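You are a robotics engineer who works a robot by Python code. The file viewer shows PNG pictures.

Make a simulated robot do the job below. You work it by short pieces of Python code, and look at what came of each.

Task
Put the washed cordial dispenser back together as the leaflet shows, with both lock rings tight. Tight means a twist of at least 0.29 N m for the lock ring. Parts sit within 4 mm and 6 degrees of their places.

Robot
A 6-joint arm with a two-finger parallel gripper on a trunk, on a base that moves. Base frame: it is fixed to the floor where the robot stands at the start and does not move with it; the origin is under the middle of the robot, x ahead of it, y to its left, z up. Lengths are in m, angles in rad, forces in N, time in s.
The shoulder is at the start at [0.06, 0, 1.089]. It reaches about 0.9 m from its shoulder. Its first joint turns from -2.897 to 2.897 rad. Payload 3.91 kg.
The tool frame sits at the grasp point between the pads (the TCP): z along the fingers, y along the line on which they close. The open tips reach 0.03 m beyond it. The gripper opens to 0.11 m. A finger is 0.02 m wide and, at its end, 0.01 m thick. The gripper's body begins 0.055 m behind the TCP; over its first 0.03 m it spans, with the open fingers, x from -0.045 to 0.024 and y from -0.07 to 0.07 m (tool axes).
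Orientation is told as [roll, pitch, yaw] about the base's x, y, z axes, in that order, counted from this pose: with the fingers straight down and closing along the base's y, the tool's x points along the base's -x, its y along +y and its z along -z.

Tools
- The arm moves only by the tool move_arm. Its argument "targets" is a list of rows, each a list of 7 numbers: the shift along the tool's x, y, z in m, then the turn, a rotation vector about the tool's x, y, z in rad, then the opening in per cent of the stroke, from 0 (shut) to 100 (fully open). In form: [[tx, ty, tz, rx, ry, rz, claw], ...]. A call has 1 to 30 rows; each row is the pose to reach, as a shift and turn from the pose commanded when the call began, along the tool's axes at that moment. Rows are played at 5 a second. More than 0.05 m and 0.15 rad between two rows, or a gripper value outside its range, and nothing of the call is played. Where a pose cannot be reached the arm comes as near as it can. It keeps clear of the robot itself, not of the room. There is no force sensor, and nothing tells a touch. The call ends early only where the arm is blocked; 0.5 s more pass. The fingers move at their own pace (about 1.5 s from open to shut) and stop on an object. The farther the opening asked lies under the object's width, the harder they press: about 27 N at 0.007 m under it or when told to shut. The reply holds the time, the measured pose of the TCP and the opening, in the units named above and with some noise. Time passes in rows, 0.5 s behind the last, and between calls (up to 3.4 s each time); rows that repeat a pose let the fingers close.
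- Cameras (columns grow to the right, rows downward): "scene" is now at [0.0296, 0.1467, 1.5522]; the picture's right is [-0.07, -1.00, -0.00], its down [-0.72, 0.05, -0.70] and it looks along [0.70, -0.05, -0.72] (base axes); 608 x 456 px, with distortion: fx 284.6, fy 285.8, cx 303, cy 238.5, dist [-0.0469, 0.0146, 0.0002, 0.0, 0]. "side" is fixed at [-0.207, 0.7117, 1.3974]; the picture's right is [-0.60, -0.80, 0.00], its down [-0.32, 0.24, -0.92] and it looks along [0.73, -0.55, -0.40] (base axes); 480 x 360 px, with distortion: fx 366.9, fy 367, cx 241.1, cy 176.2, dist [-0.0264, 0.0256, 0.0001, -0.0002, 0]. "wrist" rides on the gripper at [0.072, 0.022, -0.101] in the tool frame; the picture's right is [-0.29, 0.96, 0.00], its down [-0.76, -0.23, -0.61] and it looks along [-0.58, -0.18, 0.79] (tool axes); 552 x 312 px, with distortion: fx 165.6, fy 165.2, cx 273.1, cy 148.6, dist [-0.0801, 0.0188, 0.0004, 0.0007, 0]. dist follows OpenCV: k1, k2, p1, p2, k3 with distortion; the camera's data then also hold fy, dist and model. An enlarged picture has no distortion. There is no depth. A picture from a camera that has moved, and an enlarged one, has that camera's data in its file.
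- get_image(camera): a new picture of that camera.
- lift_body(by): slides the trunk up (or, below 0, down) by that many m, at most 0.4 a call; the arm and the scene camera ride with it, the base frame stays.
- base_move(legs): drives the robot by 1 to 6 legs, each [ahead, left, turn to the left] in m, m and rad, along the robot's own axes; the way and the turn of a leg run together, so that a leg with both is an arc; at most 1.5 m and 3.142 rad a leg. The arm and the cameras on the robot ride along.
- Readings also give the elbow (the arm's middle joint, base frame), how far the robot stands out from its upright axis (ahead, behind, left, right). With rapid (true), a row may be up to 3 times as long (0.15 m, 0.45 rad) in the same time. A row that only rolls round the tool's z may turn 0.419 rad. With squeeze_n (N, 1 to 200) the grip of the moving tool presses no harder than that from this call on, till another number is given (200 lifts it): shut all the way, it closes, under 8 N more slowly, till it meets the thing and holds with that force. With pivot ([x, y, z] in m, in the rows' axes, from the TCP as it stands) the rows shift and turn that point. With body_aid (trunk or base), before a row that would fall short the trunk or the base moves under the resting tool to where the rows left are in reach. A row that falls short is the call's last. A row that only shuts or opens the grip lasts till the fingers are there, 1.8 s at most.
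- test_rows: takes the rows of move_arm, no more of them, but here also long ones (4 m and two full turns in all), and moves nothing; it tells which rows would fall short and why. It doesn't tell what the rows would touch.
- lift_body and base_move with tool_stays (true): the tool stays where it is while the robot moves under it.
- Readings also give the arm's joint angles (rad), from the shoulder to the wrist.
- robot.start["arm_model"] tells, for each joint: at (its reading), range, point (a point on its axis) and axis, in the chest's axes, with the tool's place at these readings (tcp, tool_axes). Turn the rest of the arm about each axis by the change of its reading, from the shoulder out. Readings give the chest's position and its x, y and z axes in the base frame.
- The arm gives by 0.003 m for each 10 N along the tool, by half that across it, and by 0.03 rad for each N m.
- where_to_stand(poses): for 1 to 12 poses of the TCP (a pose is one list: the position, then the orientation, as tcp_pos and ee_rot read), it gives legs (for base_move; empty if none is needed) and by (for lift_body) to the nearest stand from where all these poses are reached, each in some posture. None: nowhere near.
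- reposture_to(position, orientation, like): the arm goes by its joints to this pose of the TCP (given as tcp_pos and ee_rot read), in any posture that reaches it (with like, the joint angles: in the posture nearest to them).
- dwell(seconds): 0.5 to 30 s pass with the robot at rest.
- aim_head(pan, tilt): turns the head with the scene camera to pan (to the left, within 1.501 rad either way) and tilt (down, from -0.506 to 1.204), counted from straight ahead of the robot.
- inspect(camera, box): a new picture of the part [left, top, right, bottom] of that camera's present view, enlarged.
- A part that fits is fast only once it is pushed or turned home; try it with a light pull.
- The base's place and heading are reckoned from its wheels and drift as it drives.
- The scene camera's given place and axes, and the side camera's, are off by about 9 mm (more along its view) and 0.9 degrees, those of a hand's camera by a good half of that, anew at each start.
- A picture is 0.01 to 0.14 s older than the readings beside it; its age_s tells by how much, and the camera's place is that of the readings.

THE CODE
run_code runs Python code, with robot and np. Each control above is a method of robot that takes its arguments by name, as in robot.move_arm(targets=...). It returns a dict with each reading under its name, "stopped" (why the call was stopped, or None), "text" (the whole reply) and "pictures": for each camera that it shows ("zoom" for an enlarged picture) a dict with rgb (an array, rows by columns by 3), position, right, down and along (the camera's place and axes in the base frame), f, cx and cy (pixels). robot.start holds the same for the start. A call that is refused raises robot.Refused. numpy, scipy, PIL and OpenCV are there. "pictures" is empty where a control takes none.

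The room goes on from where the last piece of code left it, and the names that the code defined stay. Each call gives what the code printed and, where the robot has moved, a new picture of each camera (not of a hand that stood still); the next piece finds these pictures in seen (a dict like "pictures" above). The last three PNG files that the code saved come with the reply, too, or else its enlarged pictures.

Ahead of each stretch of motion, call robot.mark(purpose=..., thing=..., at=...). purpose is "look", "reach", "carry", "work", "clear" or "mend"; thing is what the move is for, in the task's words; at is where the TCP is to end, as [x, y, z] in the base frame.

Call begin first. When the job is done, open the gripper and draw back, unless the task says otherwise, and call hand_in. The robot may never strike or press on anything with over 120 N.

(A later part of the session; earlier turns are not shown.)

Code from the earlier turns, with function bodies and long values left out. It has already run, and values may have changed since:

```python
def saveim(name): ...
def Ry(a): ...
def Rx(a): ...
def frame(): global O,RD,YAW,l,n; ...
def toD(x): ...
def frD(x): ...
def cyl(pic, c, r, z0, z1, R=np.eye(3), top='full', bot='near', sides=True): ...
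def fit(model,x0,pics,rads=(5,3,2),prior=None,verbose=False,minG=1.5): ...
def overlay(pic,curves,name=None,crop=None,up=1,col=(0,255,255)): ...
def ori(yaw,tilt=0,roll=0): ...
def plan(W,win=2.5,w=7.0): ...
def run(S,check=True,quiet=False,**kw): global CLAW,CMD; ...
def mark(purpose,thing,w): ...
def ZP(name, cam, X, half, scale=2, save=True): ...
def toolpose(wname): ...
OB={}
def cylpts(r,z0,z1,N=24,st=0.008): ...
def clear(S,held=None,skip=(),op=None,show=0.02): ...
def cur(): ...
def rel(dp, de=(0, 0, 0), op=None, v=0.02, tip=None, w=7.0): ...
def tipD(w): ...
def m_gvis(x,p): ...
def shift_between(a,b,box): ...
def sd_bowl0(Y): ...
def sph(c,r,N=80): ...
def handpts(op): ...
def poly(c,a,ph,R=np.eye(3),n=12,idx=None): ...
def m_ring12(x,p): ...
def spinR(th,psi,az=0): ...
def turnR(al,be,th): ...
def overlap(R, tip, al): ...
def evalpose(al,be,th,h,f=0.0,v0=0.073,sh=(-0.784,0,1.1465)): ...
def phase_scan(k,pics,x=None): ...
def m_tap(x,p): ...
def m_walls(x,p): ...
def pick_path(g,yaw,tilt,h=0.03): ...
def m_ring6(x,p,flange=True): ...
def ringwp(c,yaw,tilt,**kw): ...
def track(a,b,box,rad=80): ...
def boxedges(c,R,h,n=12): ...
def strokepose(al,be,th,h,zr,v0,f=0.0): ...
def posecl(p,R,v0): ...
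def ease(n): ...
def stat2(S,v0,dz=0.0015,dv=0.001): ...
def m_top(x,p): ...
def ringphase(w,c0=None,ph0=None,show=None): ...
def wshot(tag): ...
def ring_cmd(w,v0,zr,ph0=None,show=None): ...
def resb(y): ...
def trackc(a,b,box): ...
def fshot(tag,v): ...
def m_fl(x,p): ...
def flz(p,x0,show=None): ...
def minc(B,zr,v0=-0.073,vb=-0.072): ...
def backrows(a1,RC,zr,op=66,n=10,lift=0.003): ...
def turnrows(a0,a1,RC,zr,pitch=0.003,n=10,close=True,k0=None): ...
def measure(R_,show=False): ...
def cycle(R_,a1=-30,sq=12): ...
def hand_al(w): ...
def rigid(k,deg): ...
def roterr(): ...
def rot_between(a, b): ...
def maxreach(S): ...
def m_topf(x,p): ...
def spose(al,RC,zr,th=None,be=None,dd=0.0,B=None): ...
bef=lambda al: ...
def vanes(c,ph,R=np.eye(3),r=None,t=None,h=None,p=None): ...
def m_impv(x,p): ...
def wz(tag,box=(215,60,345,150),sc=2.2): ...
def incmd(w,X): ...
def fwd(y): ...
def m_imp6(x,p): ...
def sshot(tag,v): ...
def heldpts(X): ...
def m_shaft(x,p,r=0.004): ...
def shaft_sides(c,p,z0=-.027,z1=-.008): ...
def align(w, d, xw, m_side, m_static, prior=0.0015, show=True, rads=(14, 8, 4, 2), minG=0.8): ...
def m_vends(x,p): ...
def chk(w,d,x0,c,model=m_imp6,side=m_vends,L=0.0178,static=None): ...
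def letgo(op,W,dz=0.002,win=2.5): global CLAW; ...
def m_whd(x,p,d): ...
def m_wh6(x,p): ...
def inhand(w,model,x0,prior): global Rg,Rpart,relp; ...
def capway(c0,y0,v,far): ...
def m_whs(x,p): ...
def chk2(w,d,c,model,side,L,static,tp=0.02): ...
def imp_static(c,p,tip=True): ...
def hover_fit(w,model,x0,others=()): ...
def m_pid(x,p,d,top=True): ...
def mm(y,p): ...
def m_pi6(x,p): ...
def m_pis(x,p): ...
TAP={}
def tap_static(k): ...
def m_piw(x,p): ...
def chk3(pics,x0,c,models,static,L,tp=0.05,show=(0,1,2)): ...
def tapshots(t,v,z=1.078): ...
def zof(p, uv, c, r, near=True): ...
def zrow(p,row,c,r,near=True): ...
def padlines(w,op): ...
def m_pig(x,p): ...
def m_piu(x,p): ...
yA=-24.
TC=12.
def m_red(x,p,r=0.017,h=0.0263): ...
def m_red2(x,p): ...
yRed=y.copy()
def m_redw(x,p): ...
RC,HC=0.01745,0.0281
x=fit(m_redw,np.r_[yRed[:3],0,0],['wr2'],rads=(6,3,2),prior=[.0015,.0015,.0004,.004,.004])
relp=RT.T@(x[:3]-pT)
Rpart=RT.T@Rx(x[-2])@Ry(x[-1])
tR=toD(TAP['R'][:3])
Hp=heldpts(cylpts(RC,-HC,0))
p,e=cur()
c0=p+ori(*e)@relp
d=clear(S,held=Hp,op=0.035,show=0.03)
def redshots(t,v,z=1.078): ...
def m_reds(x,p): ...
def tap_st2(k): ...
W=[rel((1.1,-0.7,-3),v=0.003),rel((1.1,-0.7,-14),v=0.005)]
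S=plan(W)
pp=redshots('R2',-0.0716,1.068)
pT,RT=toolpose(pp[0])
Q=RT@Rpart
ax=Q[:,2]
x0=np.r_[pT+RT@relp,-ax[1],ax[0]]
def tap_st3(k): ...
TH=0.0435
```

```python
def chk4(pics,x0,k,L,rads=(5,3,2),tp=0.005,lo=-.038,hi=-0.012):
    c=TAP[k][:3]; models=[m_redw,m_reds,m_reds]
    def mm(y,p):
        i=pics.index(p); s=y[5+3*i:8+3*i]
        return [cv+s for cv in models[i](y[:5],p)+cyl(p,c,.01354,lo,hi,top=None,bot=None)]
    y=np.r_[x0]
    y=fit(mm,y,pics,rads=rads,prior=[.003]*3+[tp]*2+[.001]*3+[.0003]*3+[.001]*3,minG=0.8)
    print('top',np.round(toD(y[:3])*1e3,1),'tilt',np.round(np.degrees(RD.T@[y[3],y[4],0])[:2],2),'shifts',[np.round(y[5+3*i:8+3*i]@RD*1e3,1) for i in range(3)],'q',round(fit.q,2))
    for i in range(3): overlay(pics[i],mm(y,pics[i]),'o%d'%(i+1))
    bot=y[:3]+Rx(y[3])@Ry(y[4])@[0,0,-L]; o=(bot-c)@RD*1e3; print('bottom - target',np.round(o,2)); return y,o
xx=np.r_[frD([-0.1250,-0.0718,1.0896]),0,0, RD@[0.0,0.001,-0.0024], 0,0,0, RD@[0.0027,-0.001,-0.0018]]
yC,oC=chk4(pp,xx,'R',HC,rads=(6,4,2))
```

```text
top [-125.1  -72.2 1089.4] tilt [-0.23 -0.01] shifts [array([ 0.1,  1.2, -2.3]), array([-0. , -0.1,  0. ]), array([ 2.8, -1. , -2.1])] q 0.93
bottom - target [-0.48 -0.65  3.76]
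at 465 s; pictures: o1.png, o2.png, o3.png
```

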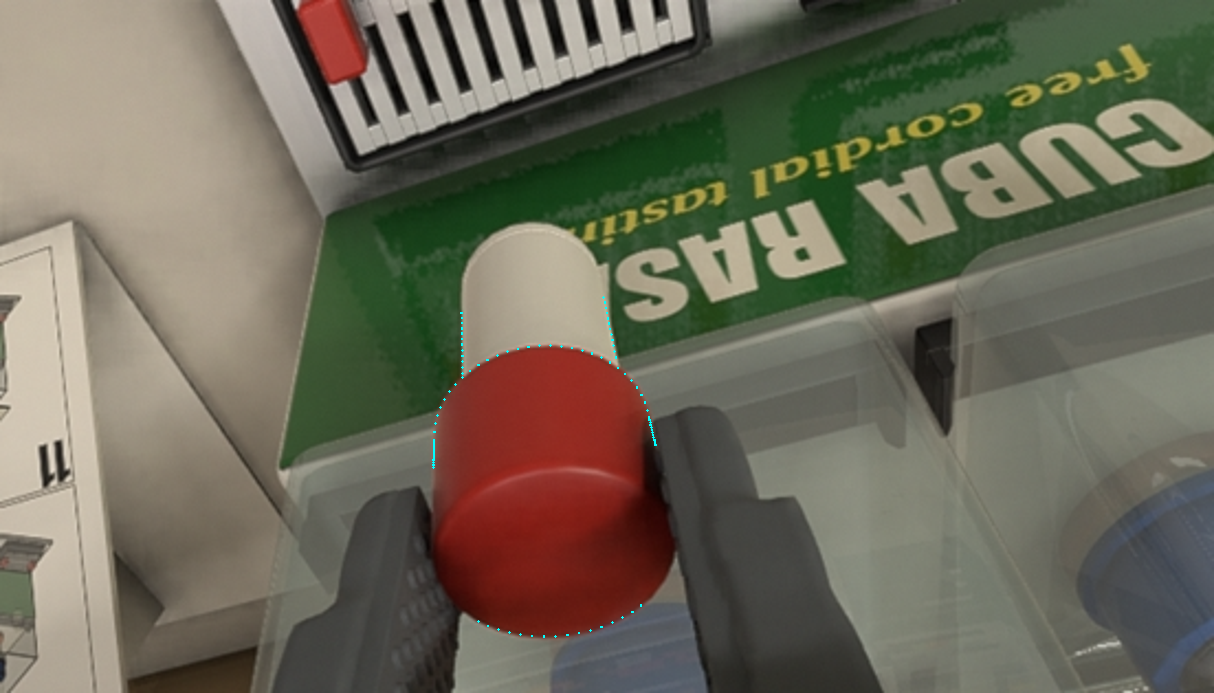

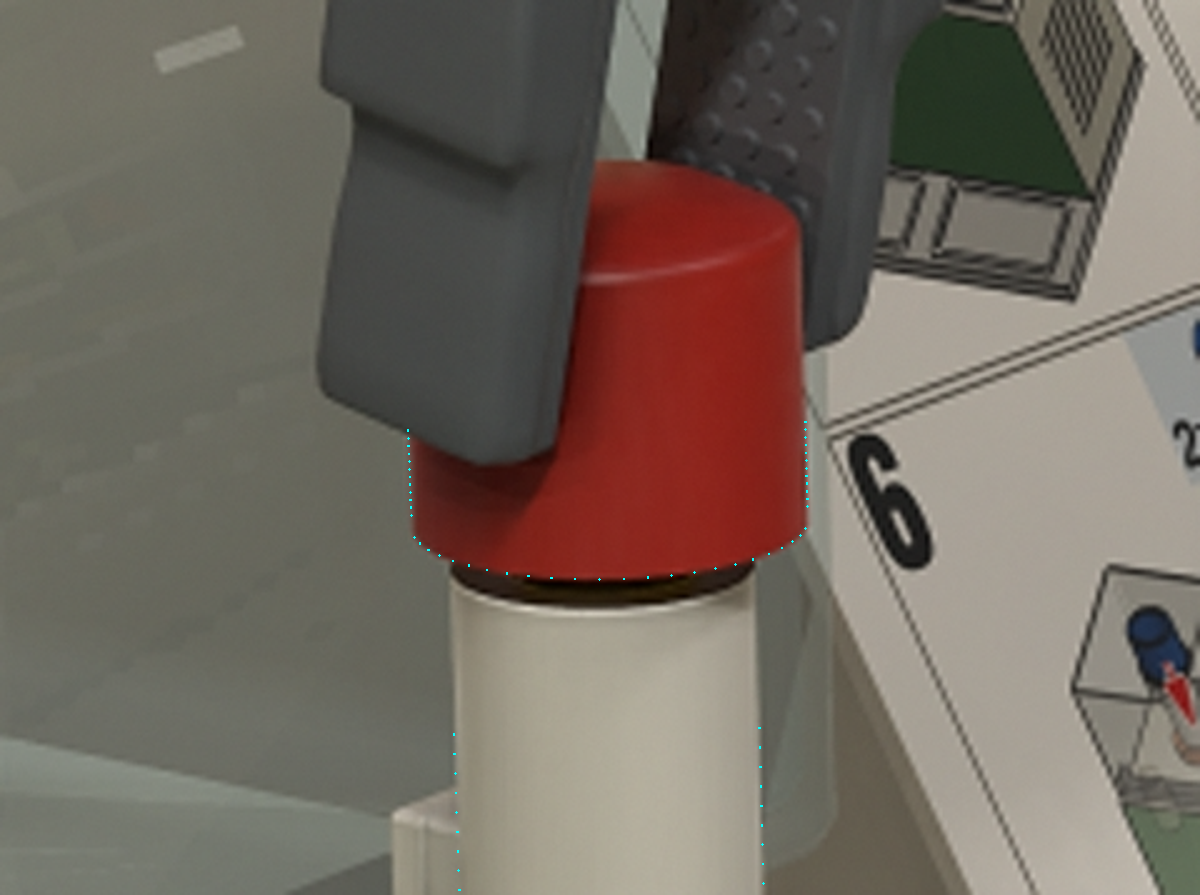

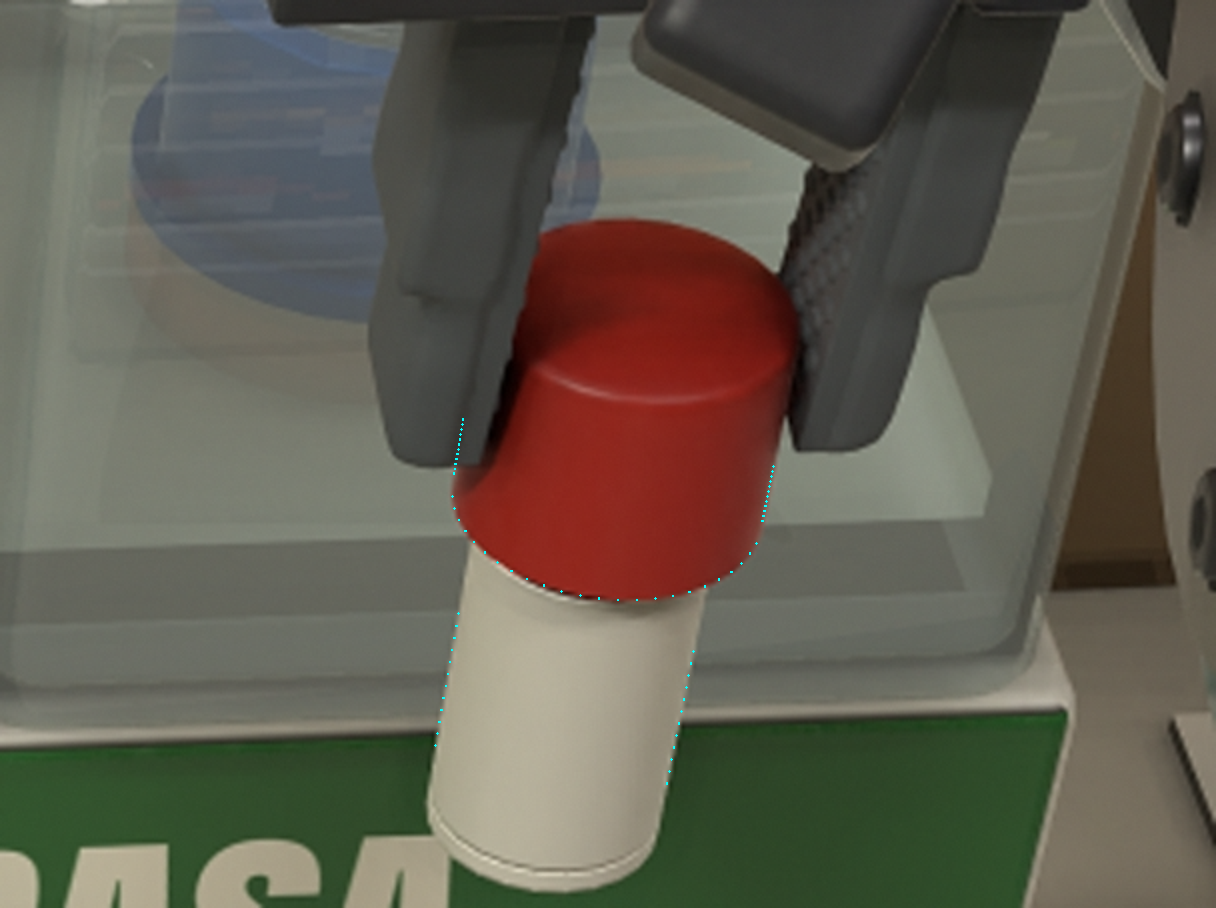

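```python
W=[rel((0.4,0.5,-2),v=0.002),rel((0.4,0.5,-9),v=0.003)]
S=plan(W,win=1.5); mark('work','red cap',W[-1]); run(S)
pp=redshots('R3',-0.0716,1.062)
xx=yC.copy(); xx[:3]+=RD@[0.0004,0.0005,-0.009]; pT,RT=toolpose(pp[0]); xx[5:8]=pT+RT@relp-xx[:3]
yC3,oC=chk4(pp,xx,'R',HC,rads=(14,8,4,2),hi=-0.018)
```

```text
t 466.4 stop None tipD [-122.4  -71.1 1072.2] eul [ 0.   12.16 -0.41] cam-cmd [1.1 0.8 4.5] read-cmd [-0.2  0.2  5.1] deg [-0.4  -0.16 -0.08] open 0.0339 q [0.115, 0.986, 0.0, 0.714, 0.019, 1.229, -0.119] trunk 0.003
top [-123.7  -70.7 1083.3] tilt [-0.24  0.02] shifts [array([ 0.7, -0.6,  0.9]), array([-0. , -0.2,  0. ]), array([ 3.1, -1.1, -0.2])] q 0.85
bottom - target [ 0.92  0.84 -2.3 ]
at 466 s; pictures: scene, wrist, side, o1.png, o2.png, o3.png
```

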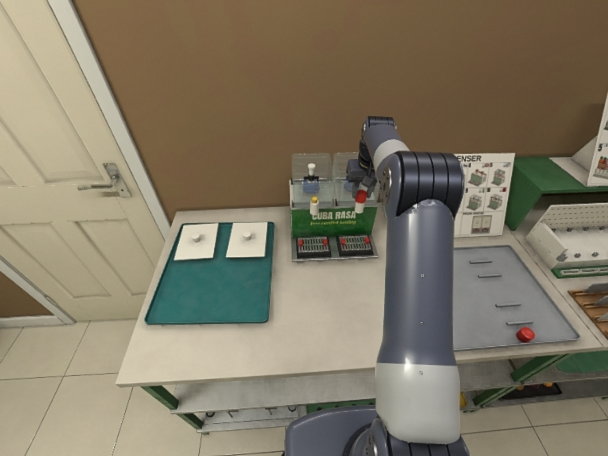

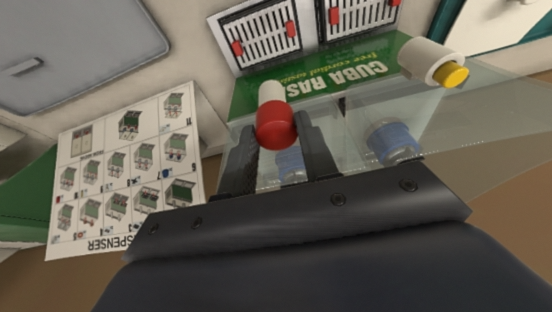

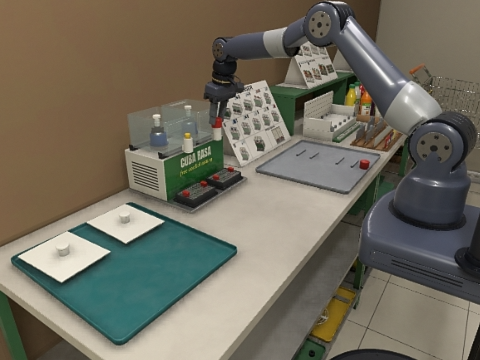

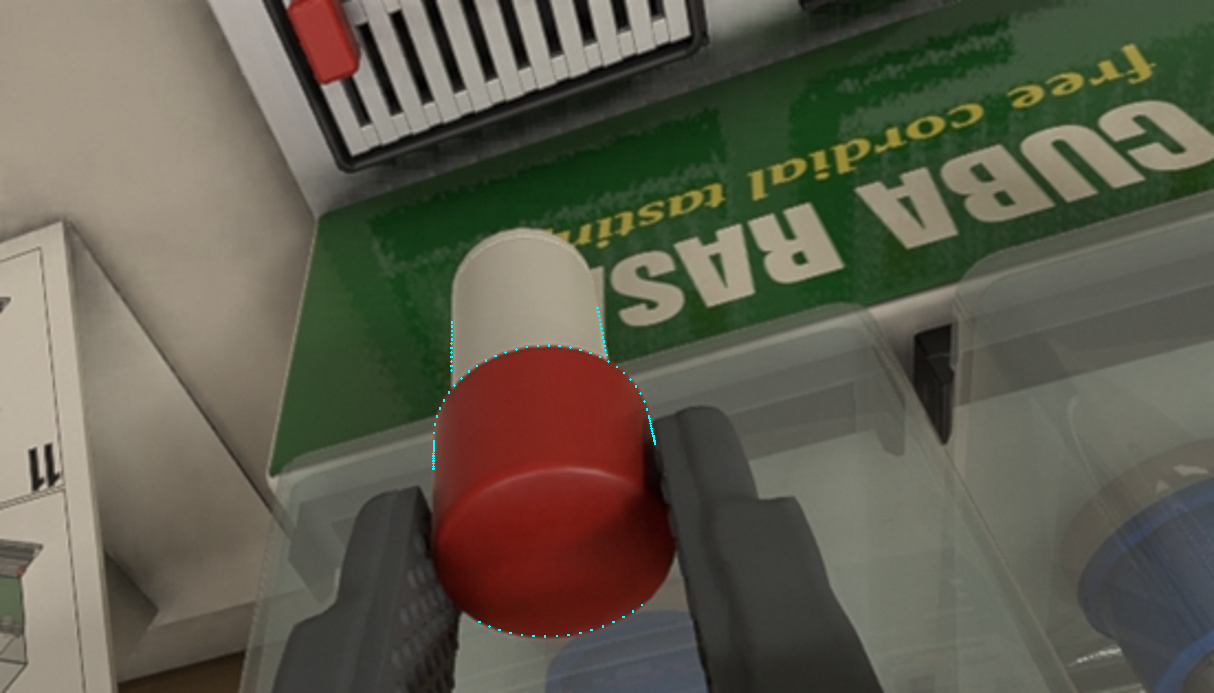

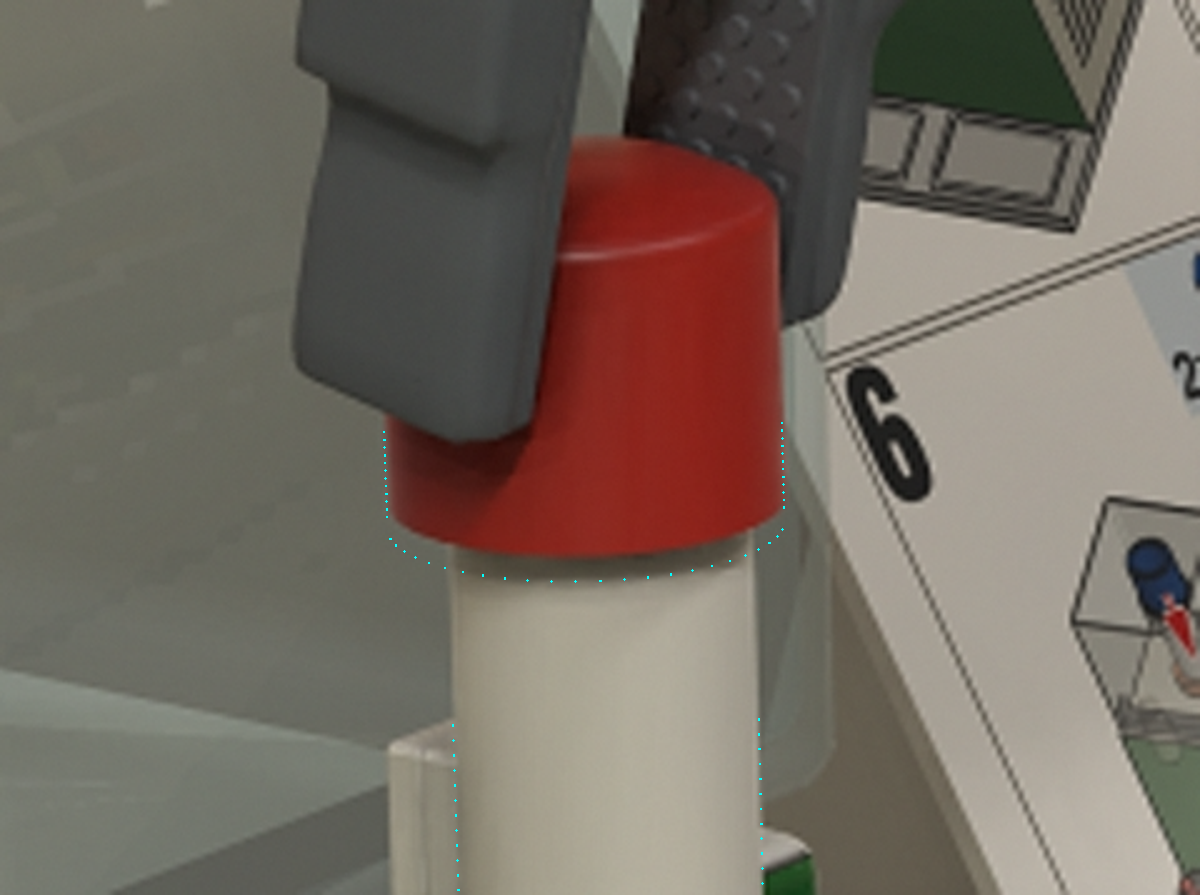

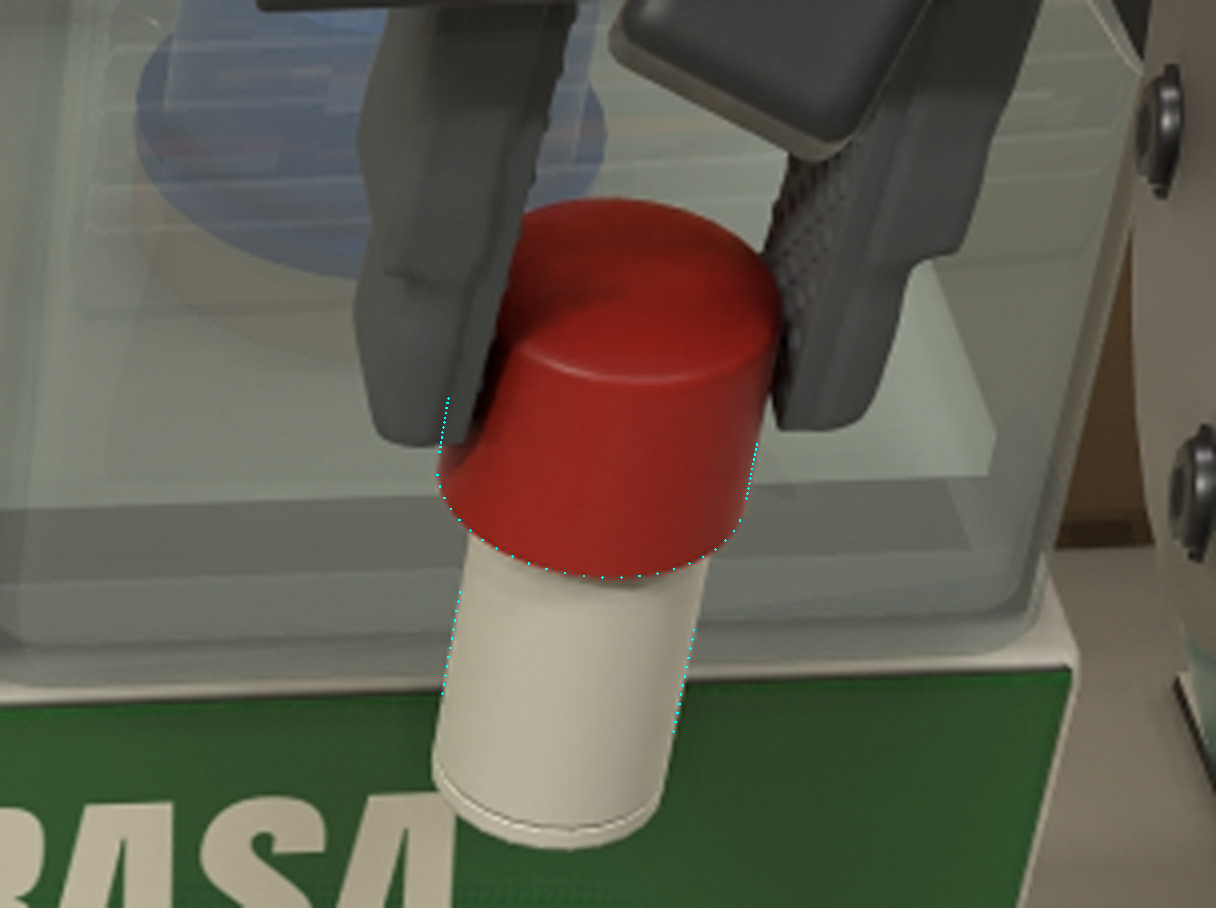

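```python
W=[rel((-0.2,-0.2,4.2),v=0.004),rel((-0.8,-0.8,4.2),v=0.0005),rel((-0.8,-0.8,1.0),v=0.002)]
S=plan(W,win=1.0); mark('mend','red cap',W[-1]); run(S)
pp=redshots('R4',-0.0716,1.062)
pT,RT=toolpose(pp[0]); xx=yC.copy(); xx[:3]=pT+RT@relp; xx[5:8]=0
yC4,oC=chk4(pp,xx,'R',HC,rads=(20,10,4,2),hi=-0.018)
```

```text
t 467.9 stop None tipD [-123.9  -72.1 1070.5] eul [-0.09 12.3  -0.2 ] cam-cmd [0.4 0.5 1.9] read-cmd [-0.1 -0.   2.3] deg [-0.2  -0.3  -0.13] open 0.0339 q [0.119, 0.979, 0.0, 0.735, 0.024, 1.213, -0.124] trunk 0.003
top [-125.4  -71.6 1083.1] tilt [-0.26 -0.05] shifts [array([ 0.8, -0.6, -0.3]), array([-0. , -0.1,  0. ]), array([ 3.1, -1. , -2.2])] q 0.88
bottom - target [-0.8  -0.13 -2.54]
at 468 s; pictures: scene, wrist, side, o1.png, o2.png, o3.png
```

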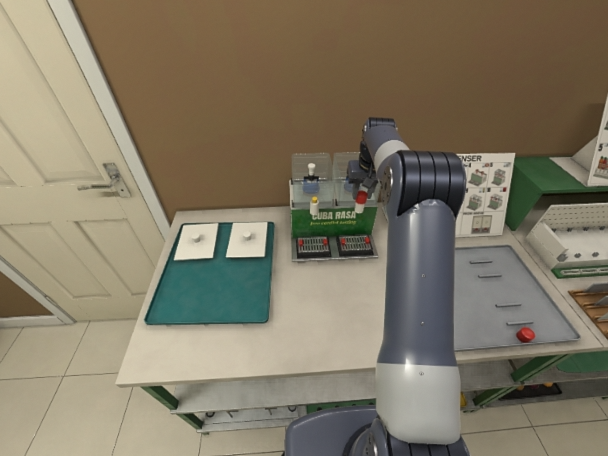

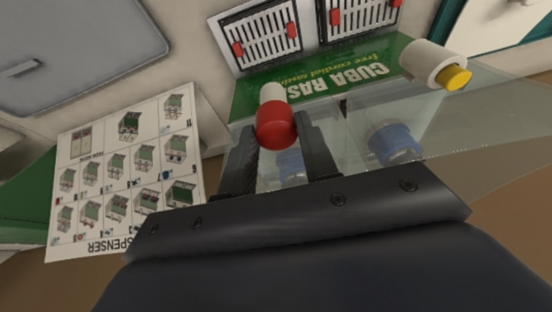

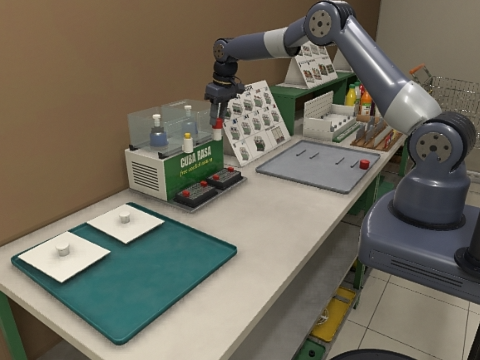

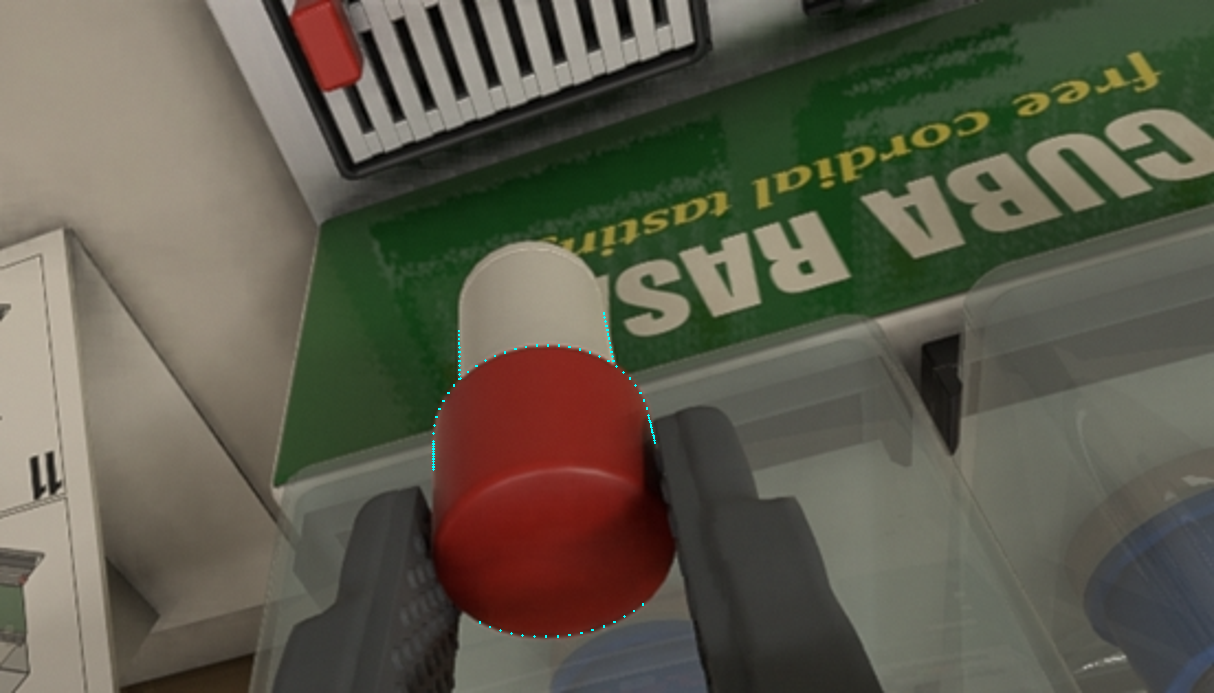

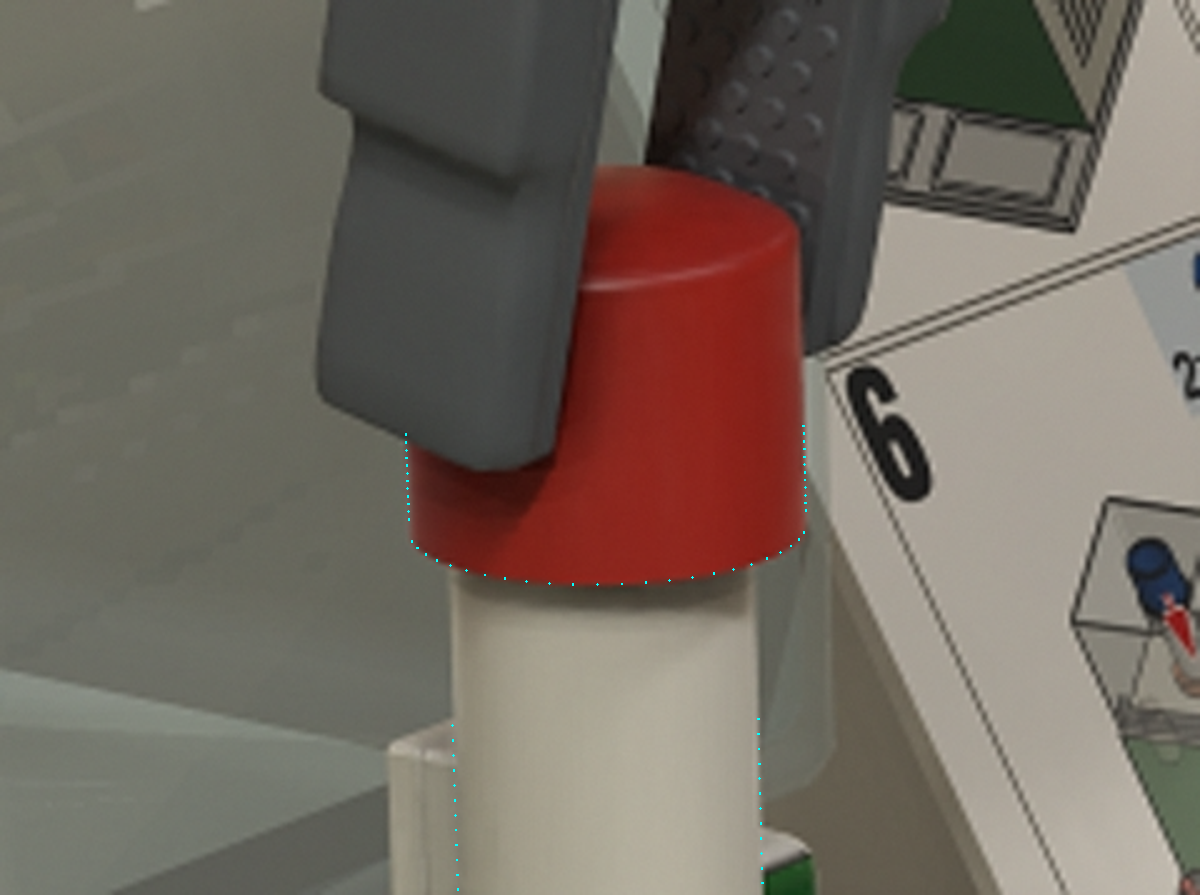

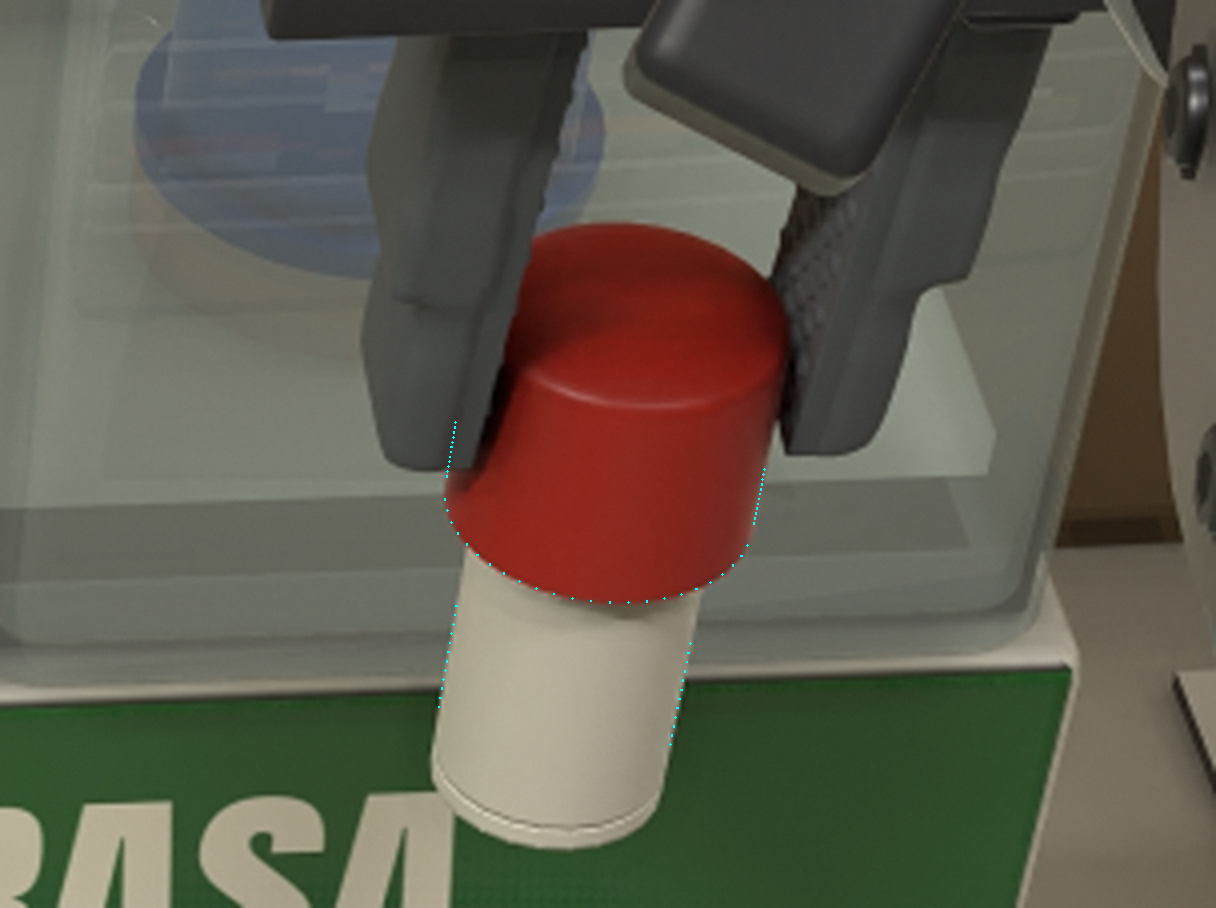

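```python
W=[rel((0.4,0,-4),v=0.003),rel((0.4,0,-11),v=0.003)]
S=plan(W,win=1.5); mark('work','red cap',W[-1]); run(S)
pp=redshots('R5',-0.0716,1.056)
pT,RT=toolpose(pp[0]); xx=yC.copy(); xx[:3]=pT+RT@relp; xx[5:8]=0
yC5,oC=chk4(pp,xx,'R',HC,rads=(20,10,4,2),hi=-0.024)
```

```text
t 469.0 stop None tipD [-123.2  -72.2 1064.6] eul [-0.12 12.38 -0.22] cam-cmd [0.6 0.3 6.9] read-cmd [0.2 0.9 7.5] deg [-0.21 -0.38 -0.16] open 0.0339 q [0.119, 0.988, 0.0, 0.738, 0.024, 1.201, -0.124] trunk 0.003
top [-125.2  -71.7 1076.7] tilt [-0.22 -0.18] shifts [array([ 1.1, -0.7,  0.2]), array([-0. , -0.2,  0. ]), array([ 3.1, -0.9, -2.4])] q 0.83
bottom - target [-0.48 -0.2  -8.87]
at 469 s; pictures: scene, wrist, side, o1.png, o2.png, o3.png
```

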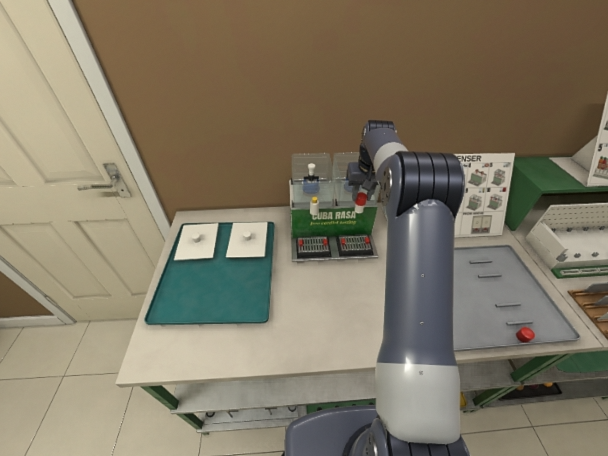

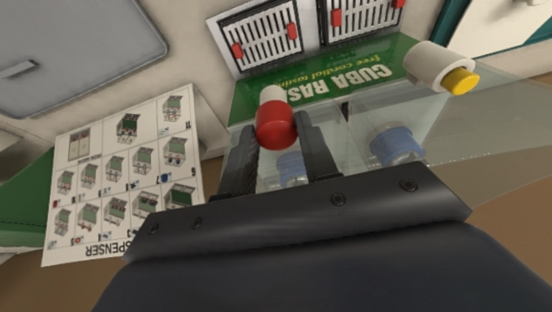

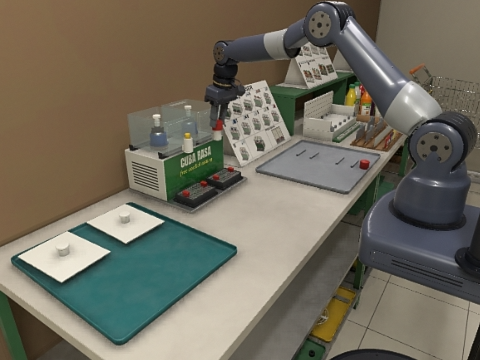

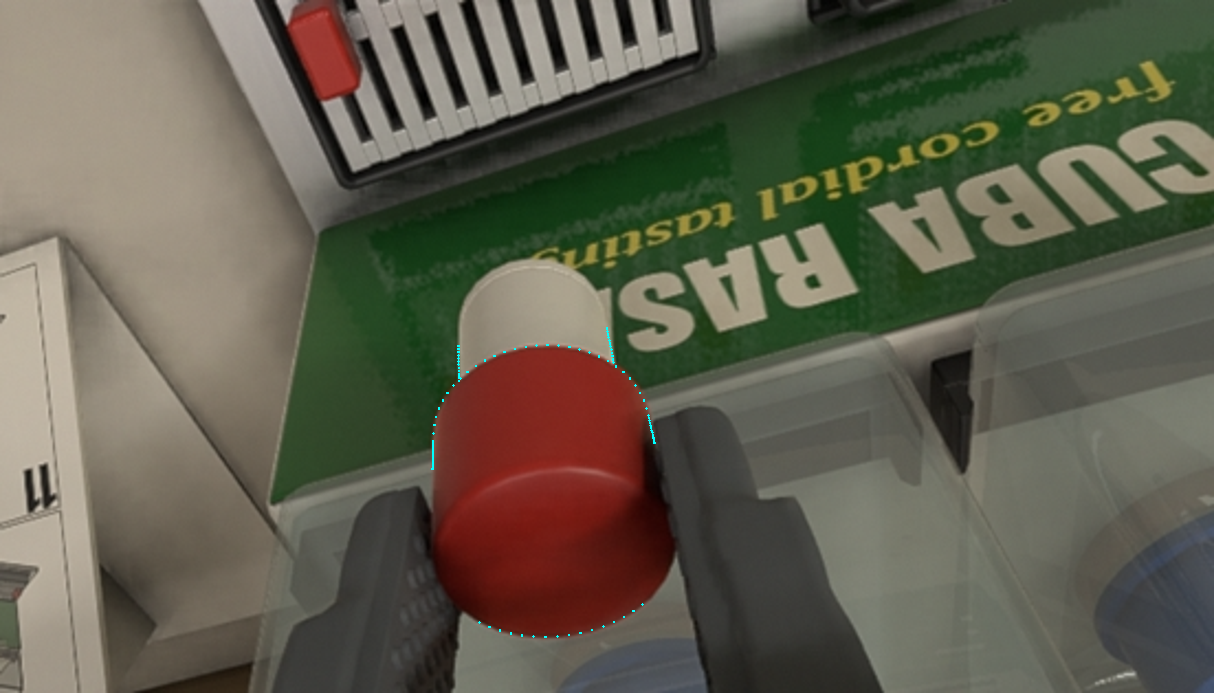

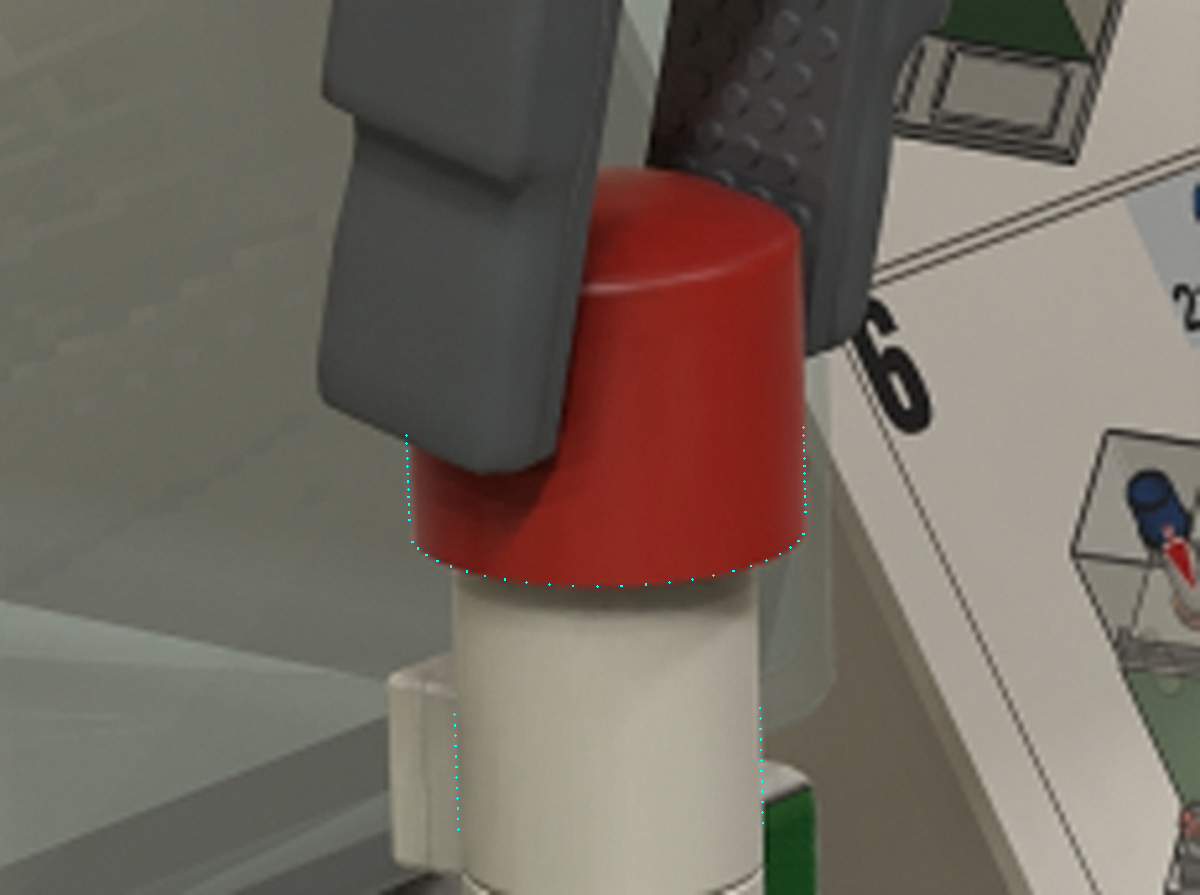

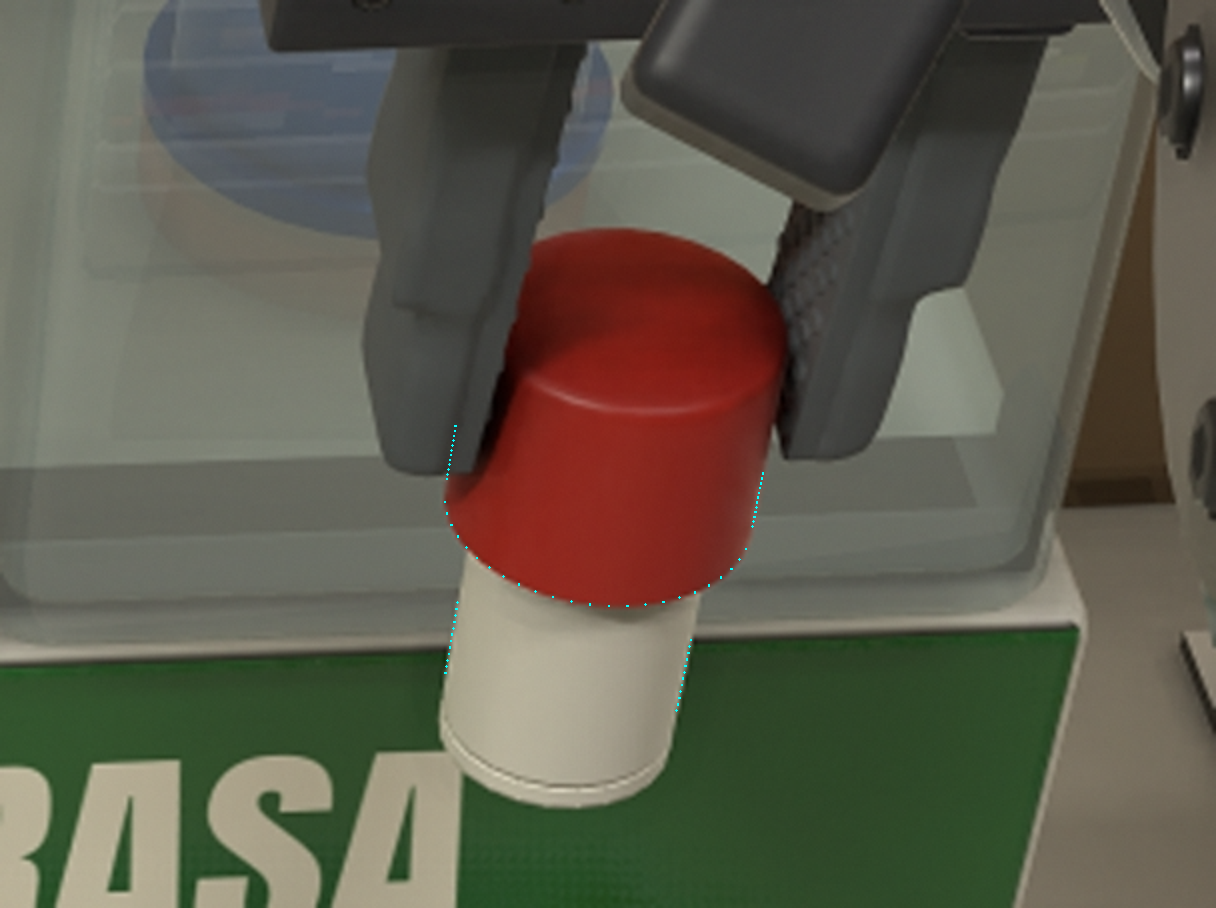

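```python
W=[rel((0,0,-3.2),v=0.002)]
S=plan(W,win=1.0); mark('work','red cap',W[-1]); run(S)
pp=redshots('R6',-0.0716,1.056)
pT,RT=toolpose(pp[0]); xx=yC5.copy(); xx[5:8]=pT+RT@relp-xx[:3]
yC6,oC=chk4(pp,xx,'R',HC,rads=(14,8,4,2),hi=-0.024)
```

```text
t 469.9 stop None tipD [-123.2  -72.3 1064.6] eul [-0.11 12.51 -0.17] cam-cmd [ 0.5  0.3 10.1] read-cmd [ 0.1  0.8 10.7] deg [-0.17 -0.51 -0.14] open 0.0339 q [0.119, 0.988, 0.0, 0.738, 0.026, 1.197, -0.124] trunk 0.003
top [-125.2  -71.7 1076.7] tilt [-0.21 -0.28] shifts [array([ 1.1, -0.7,  0.3]), array([-0. , -0.2,  0.1]), array([ 3.4, -0.9, -2.6])] q 0.86
bottom - target [-0.44 -0.2  -8.93]
at 470 s; pictures: scene, wrist, side, o1.png, o2.png, o3.png
```

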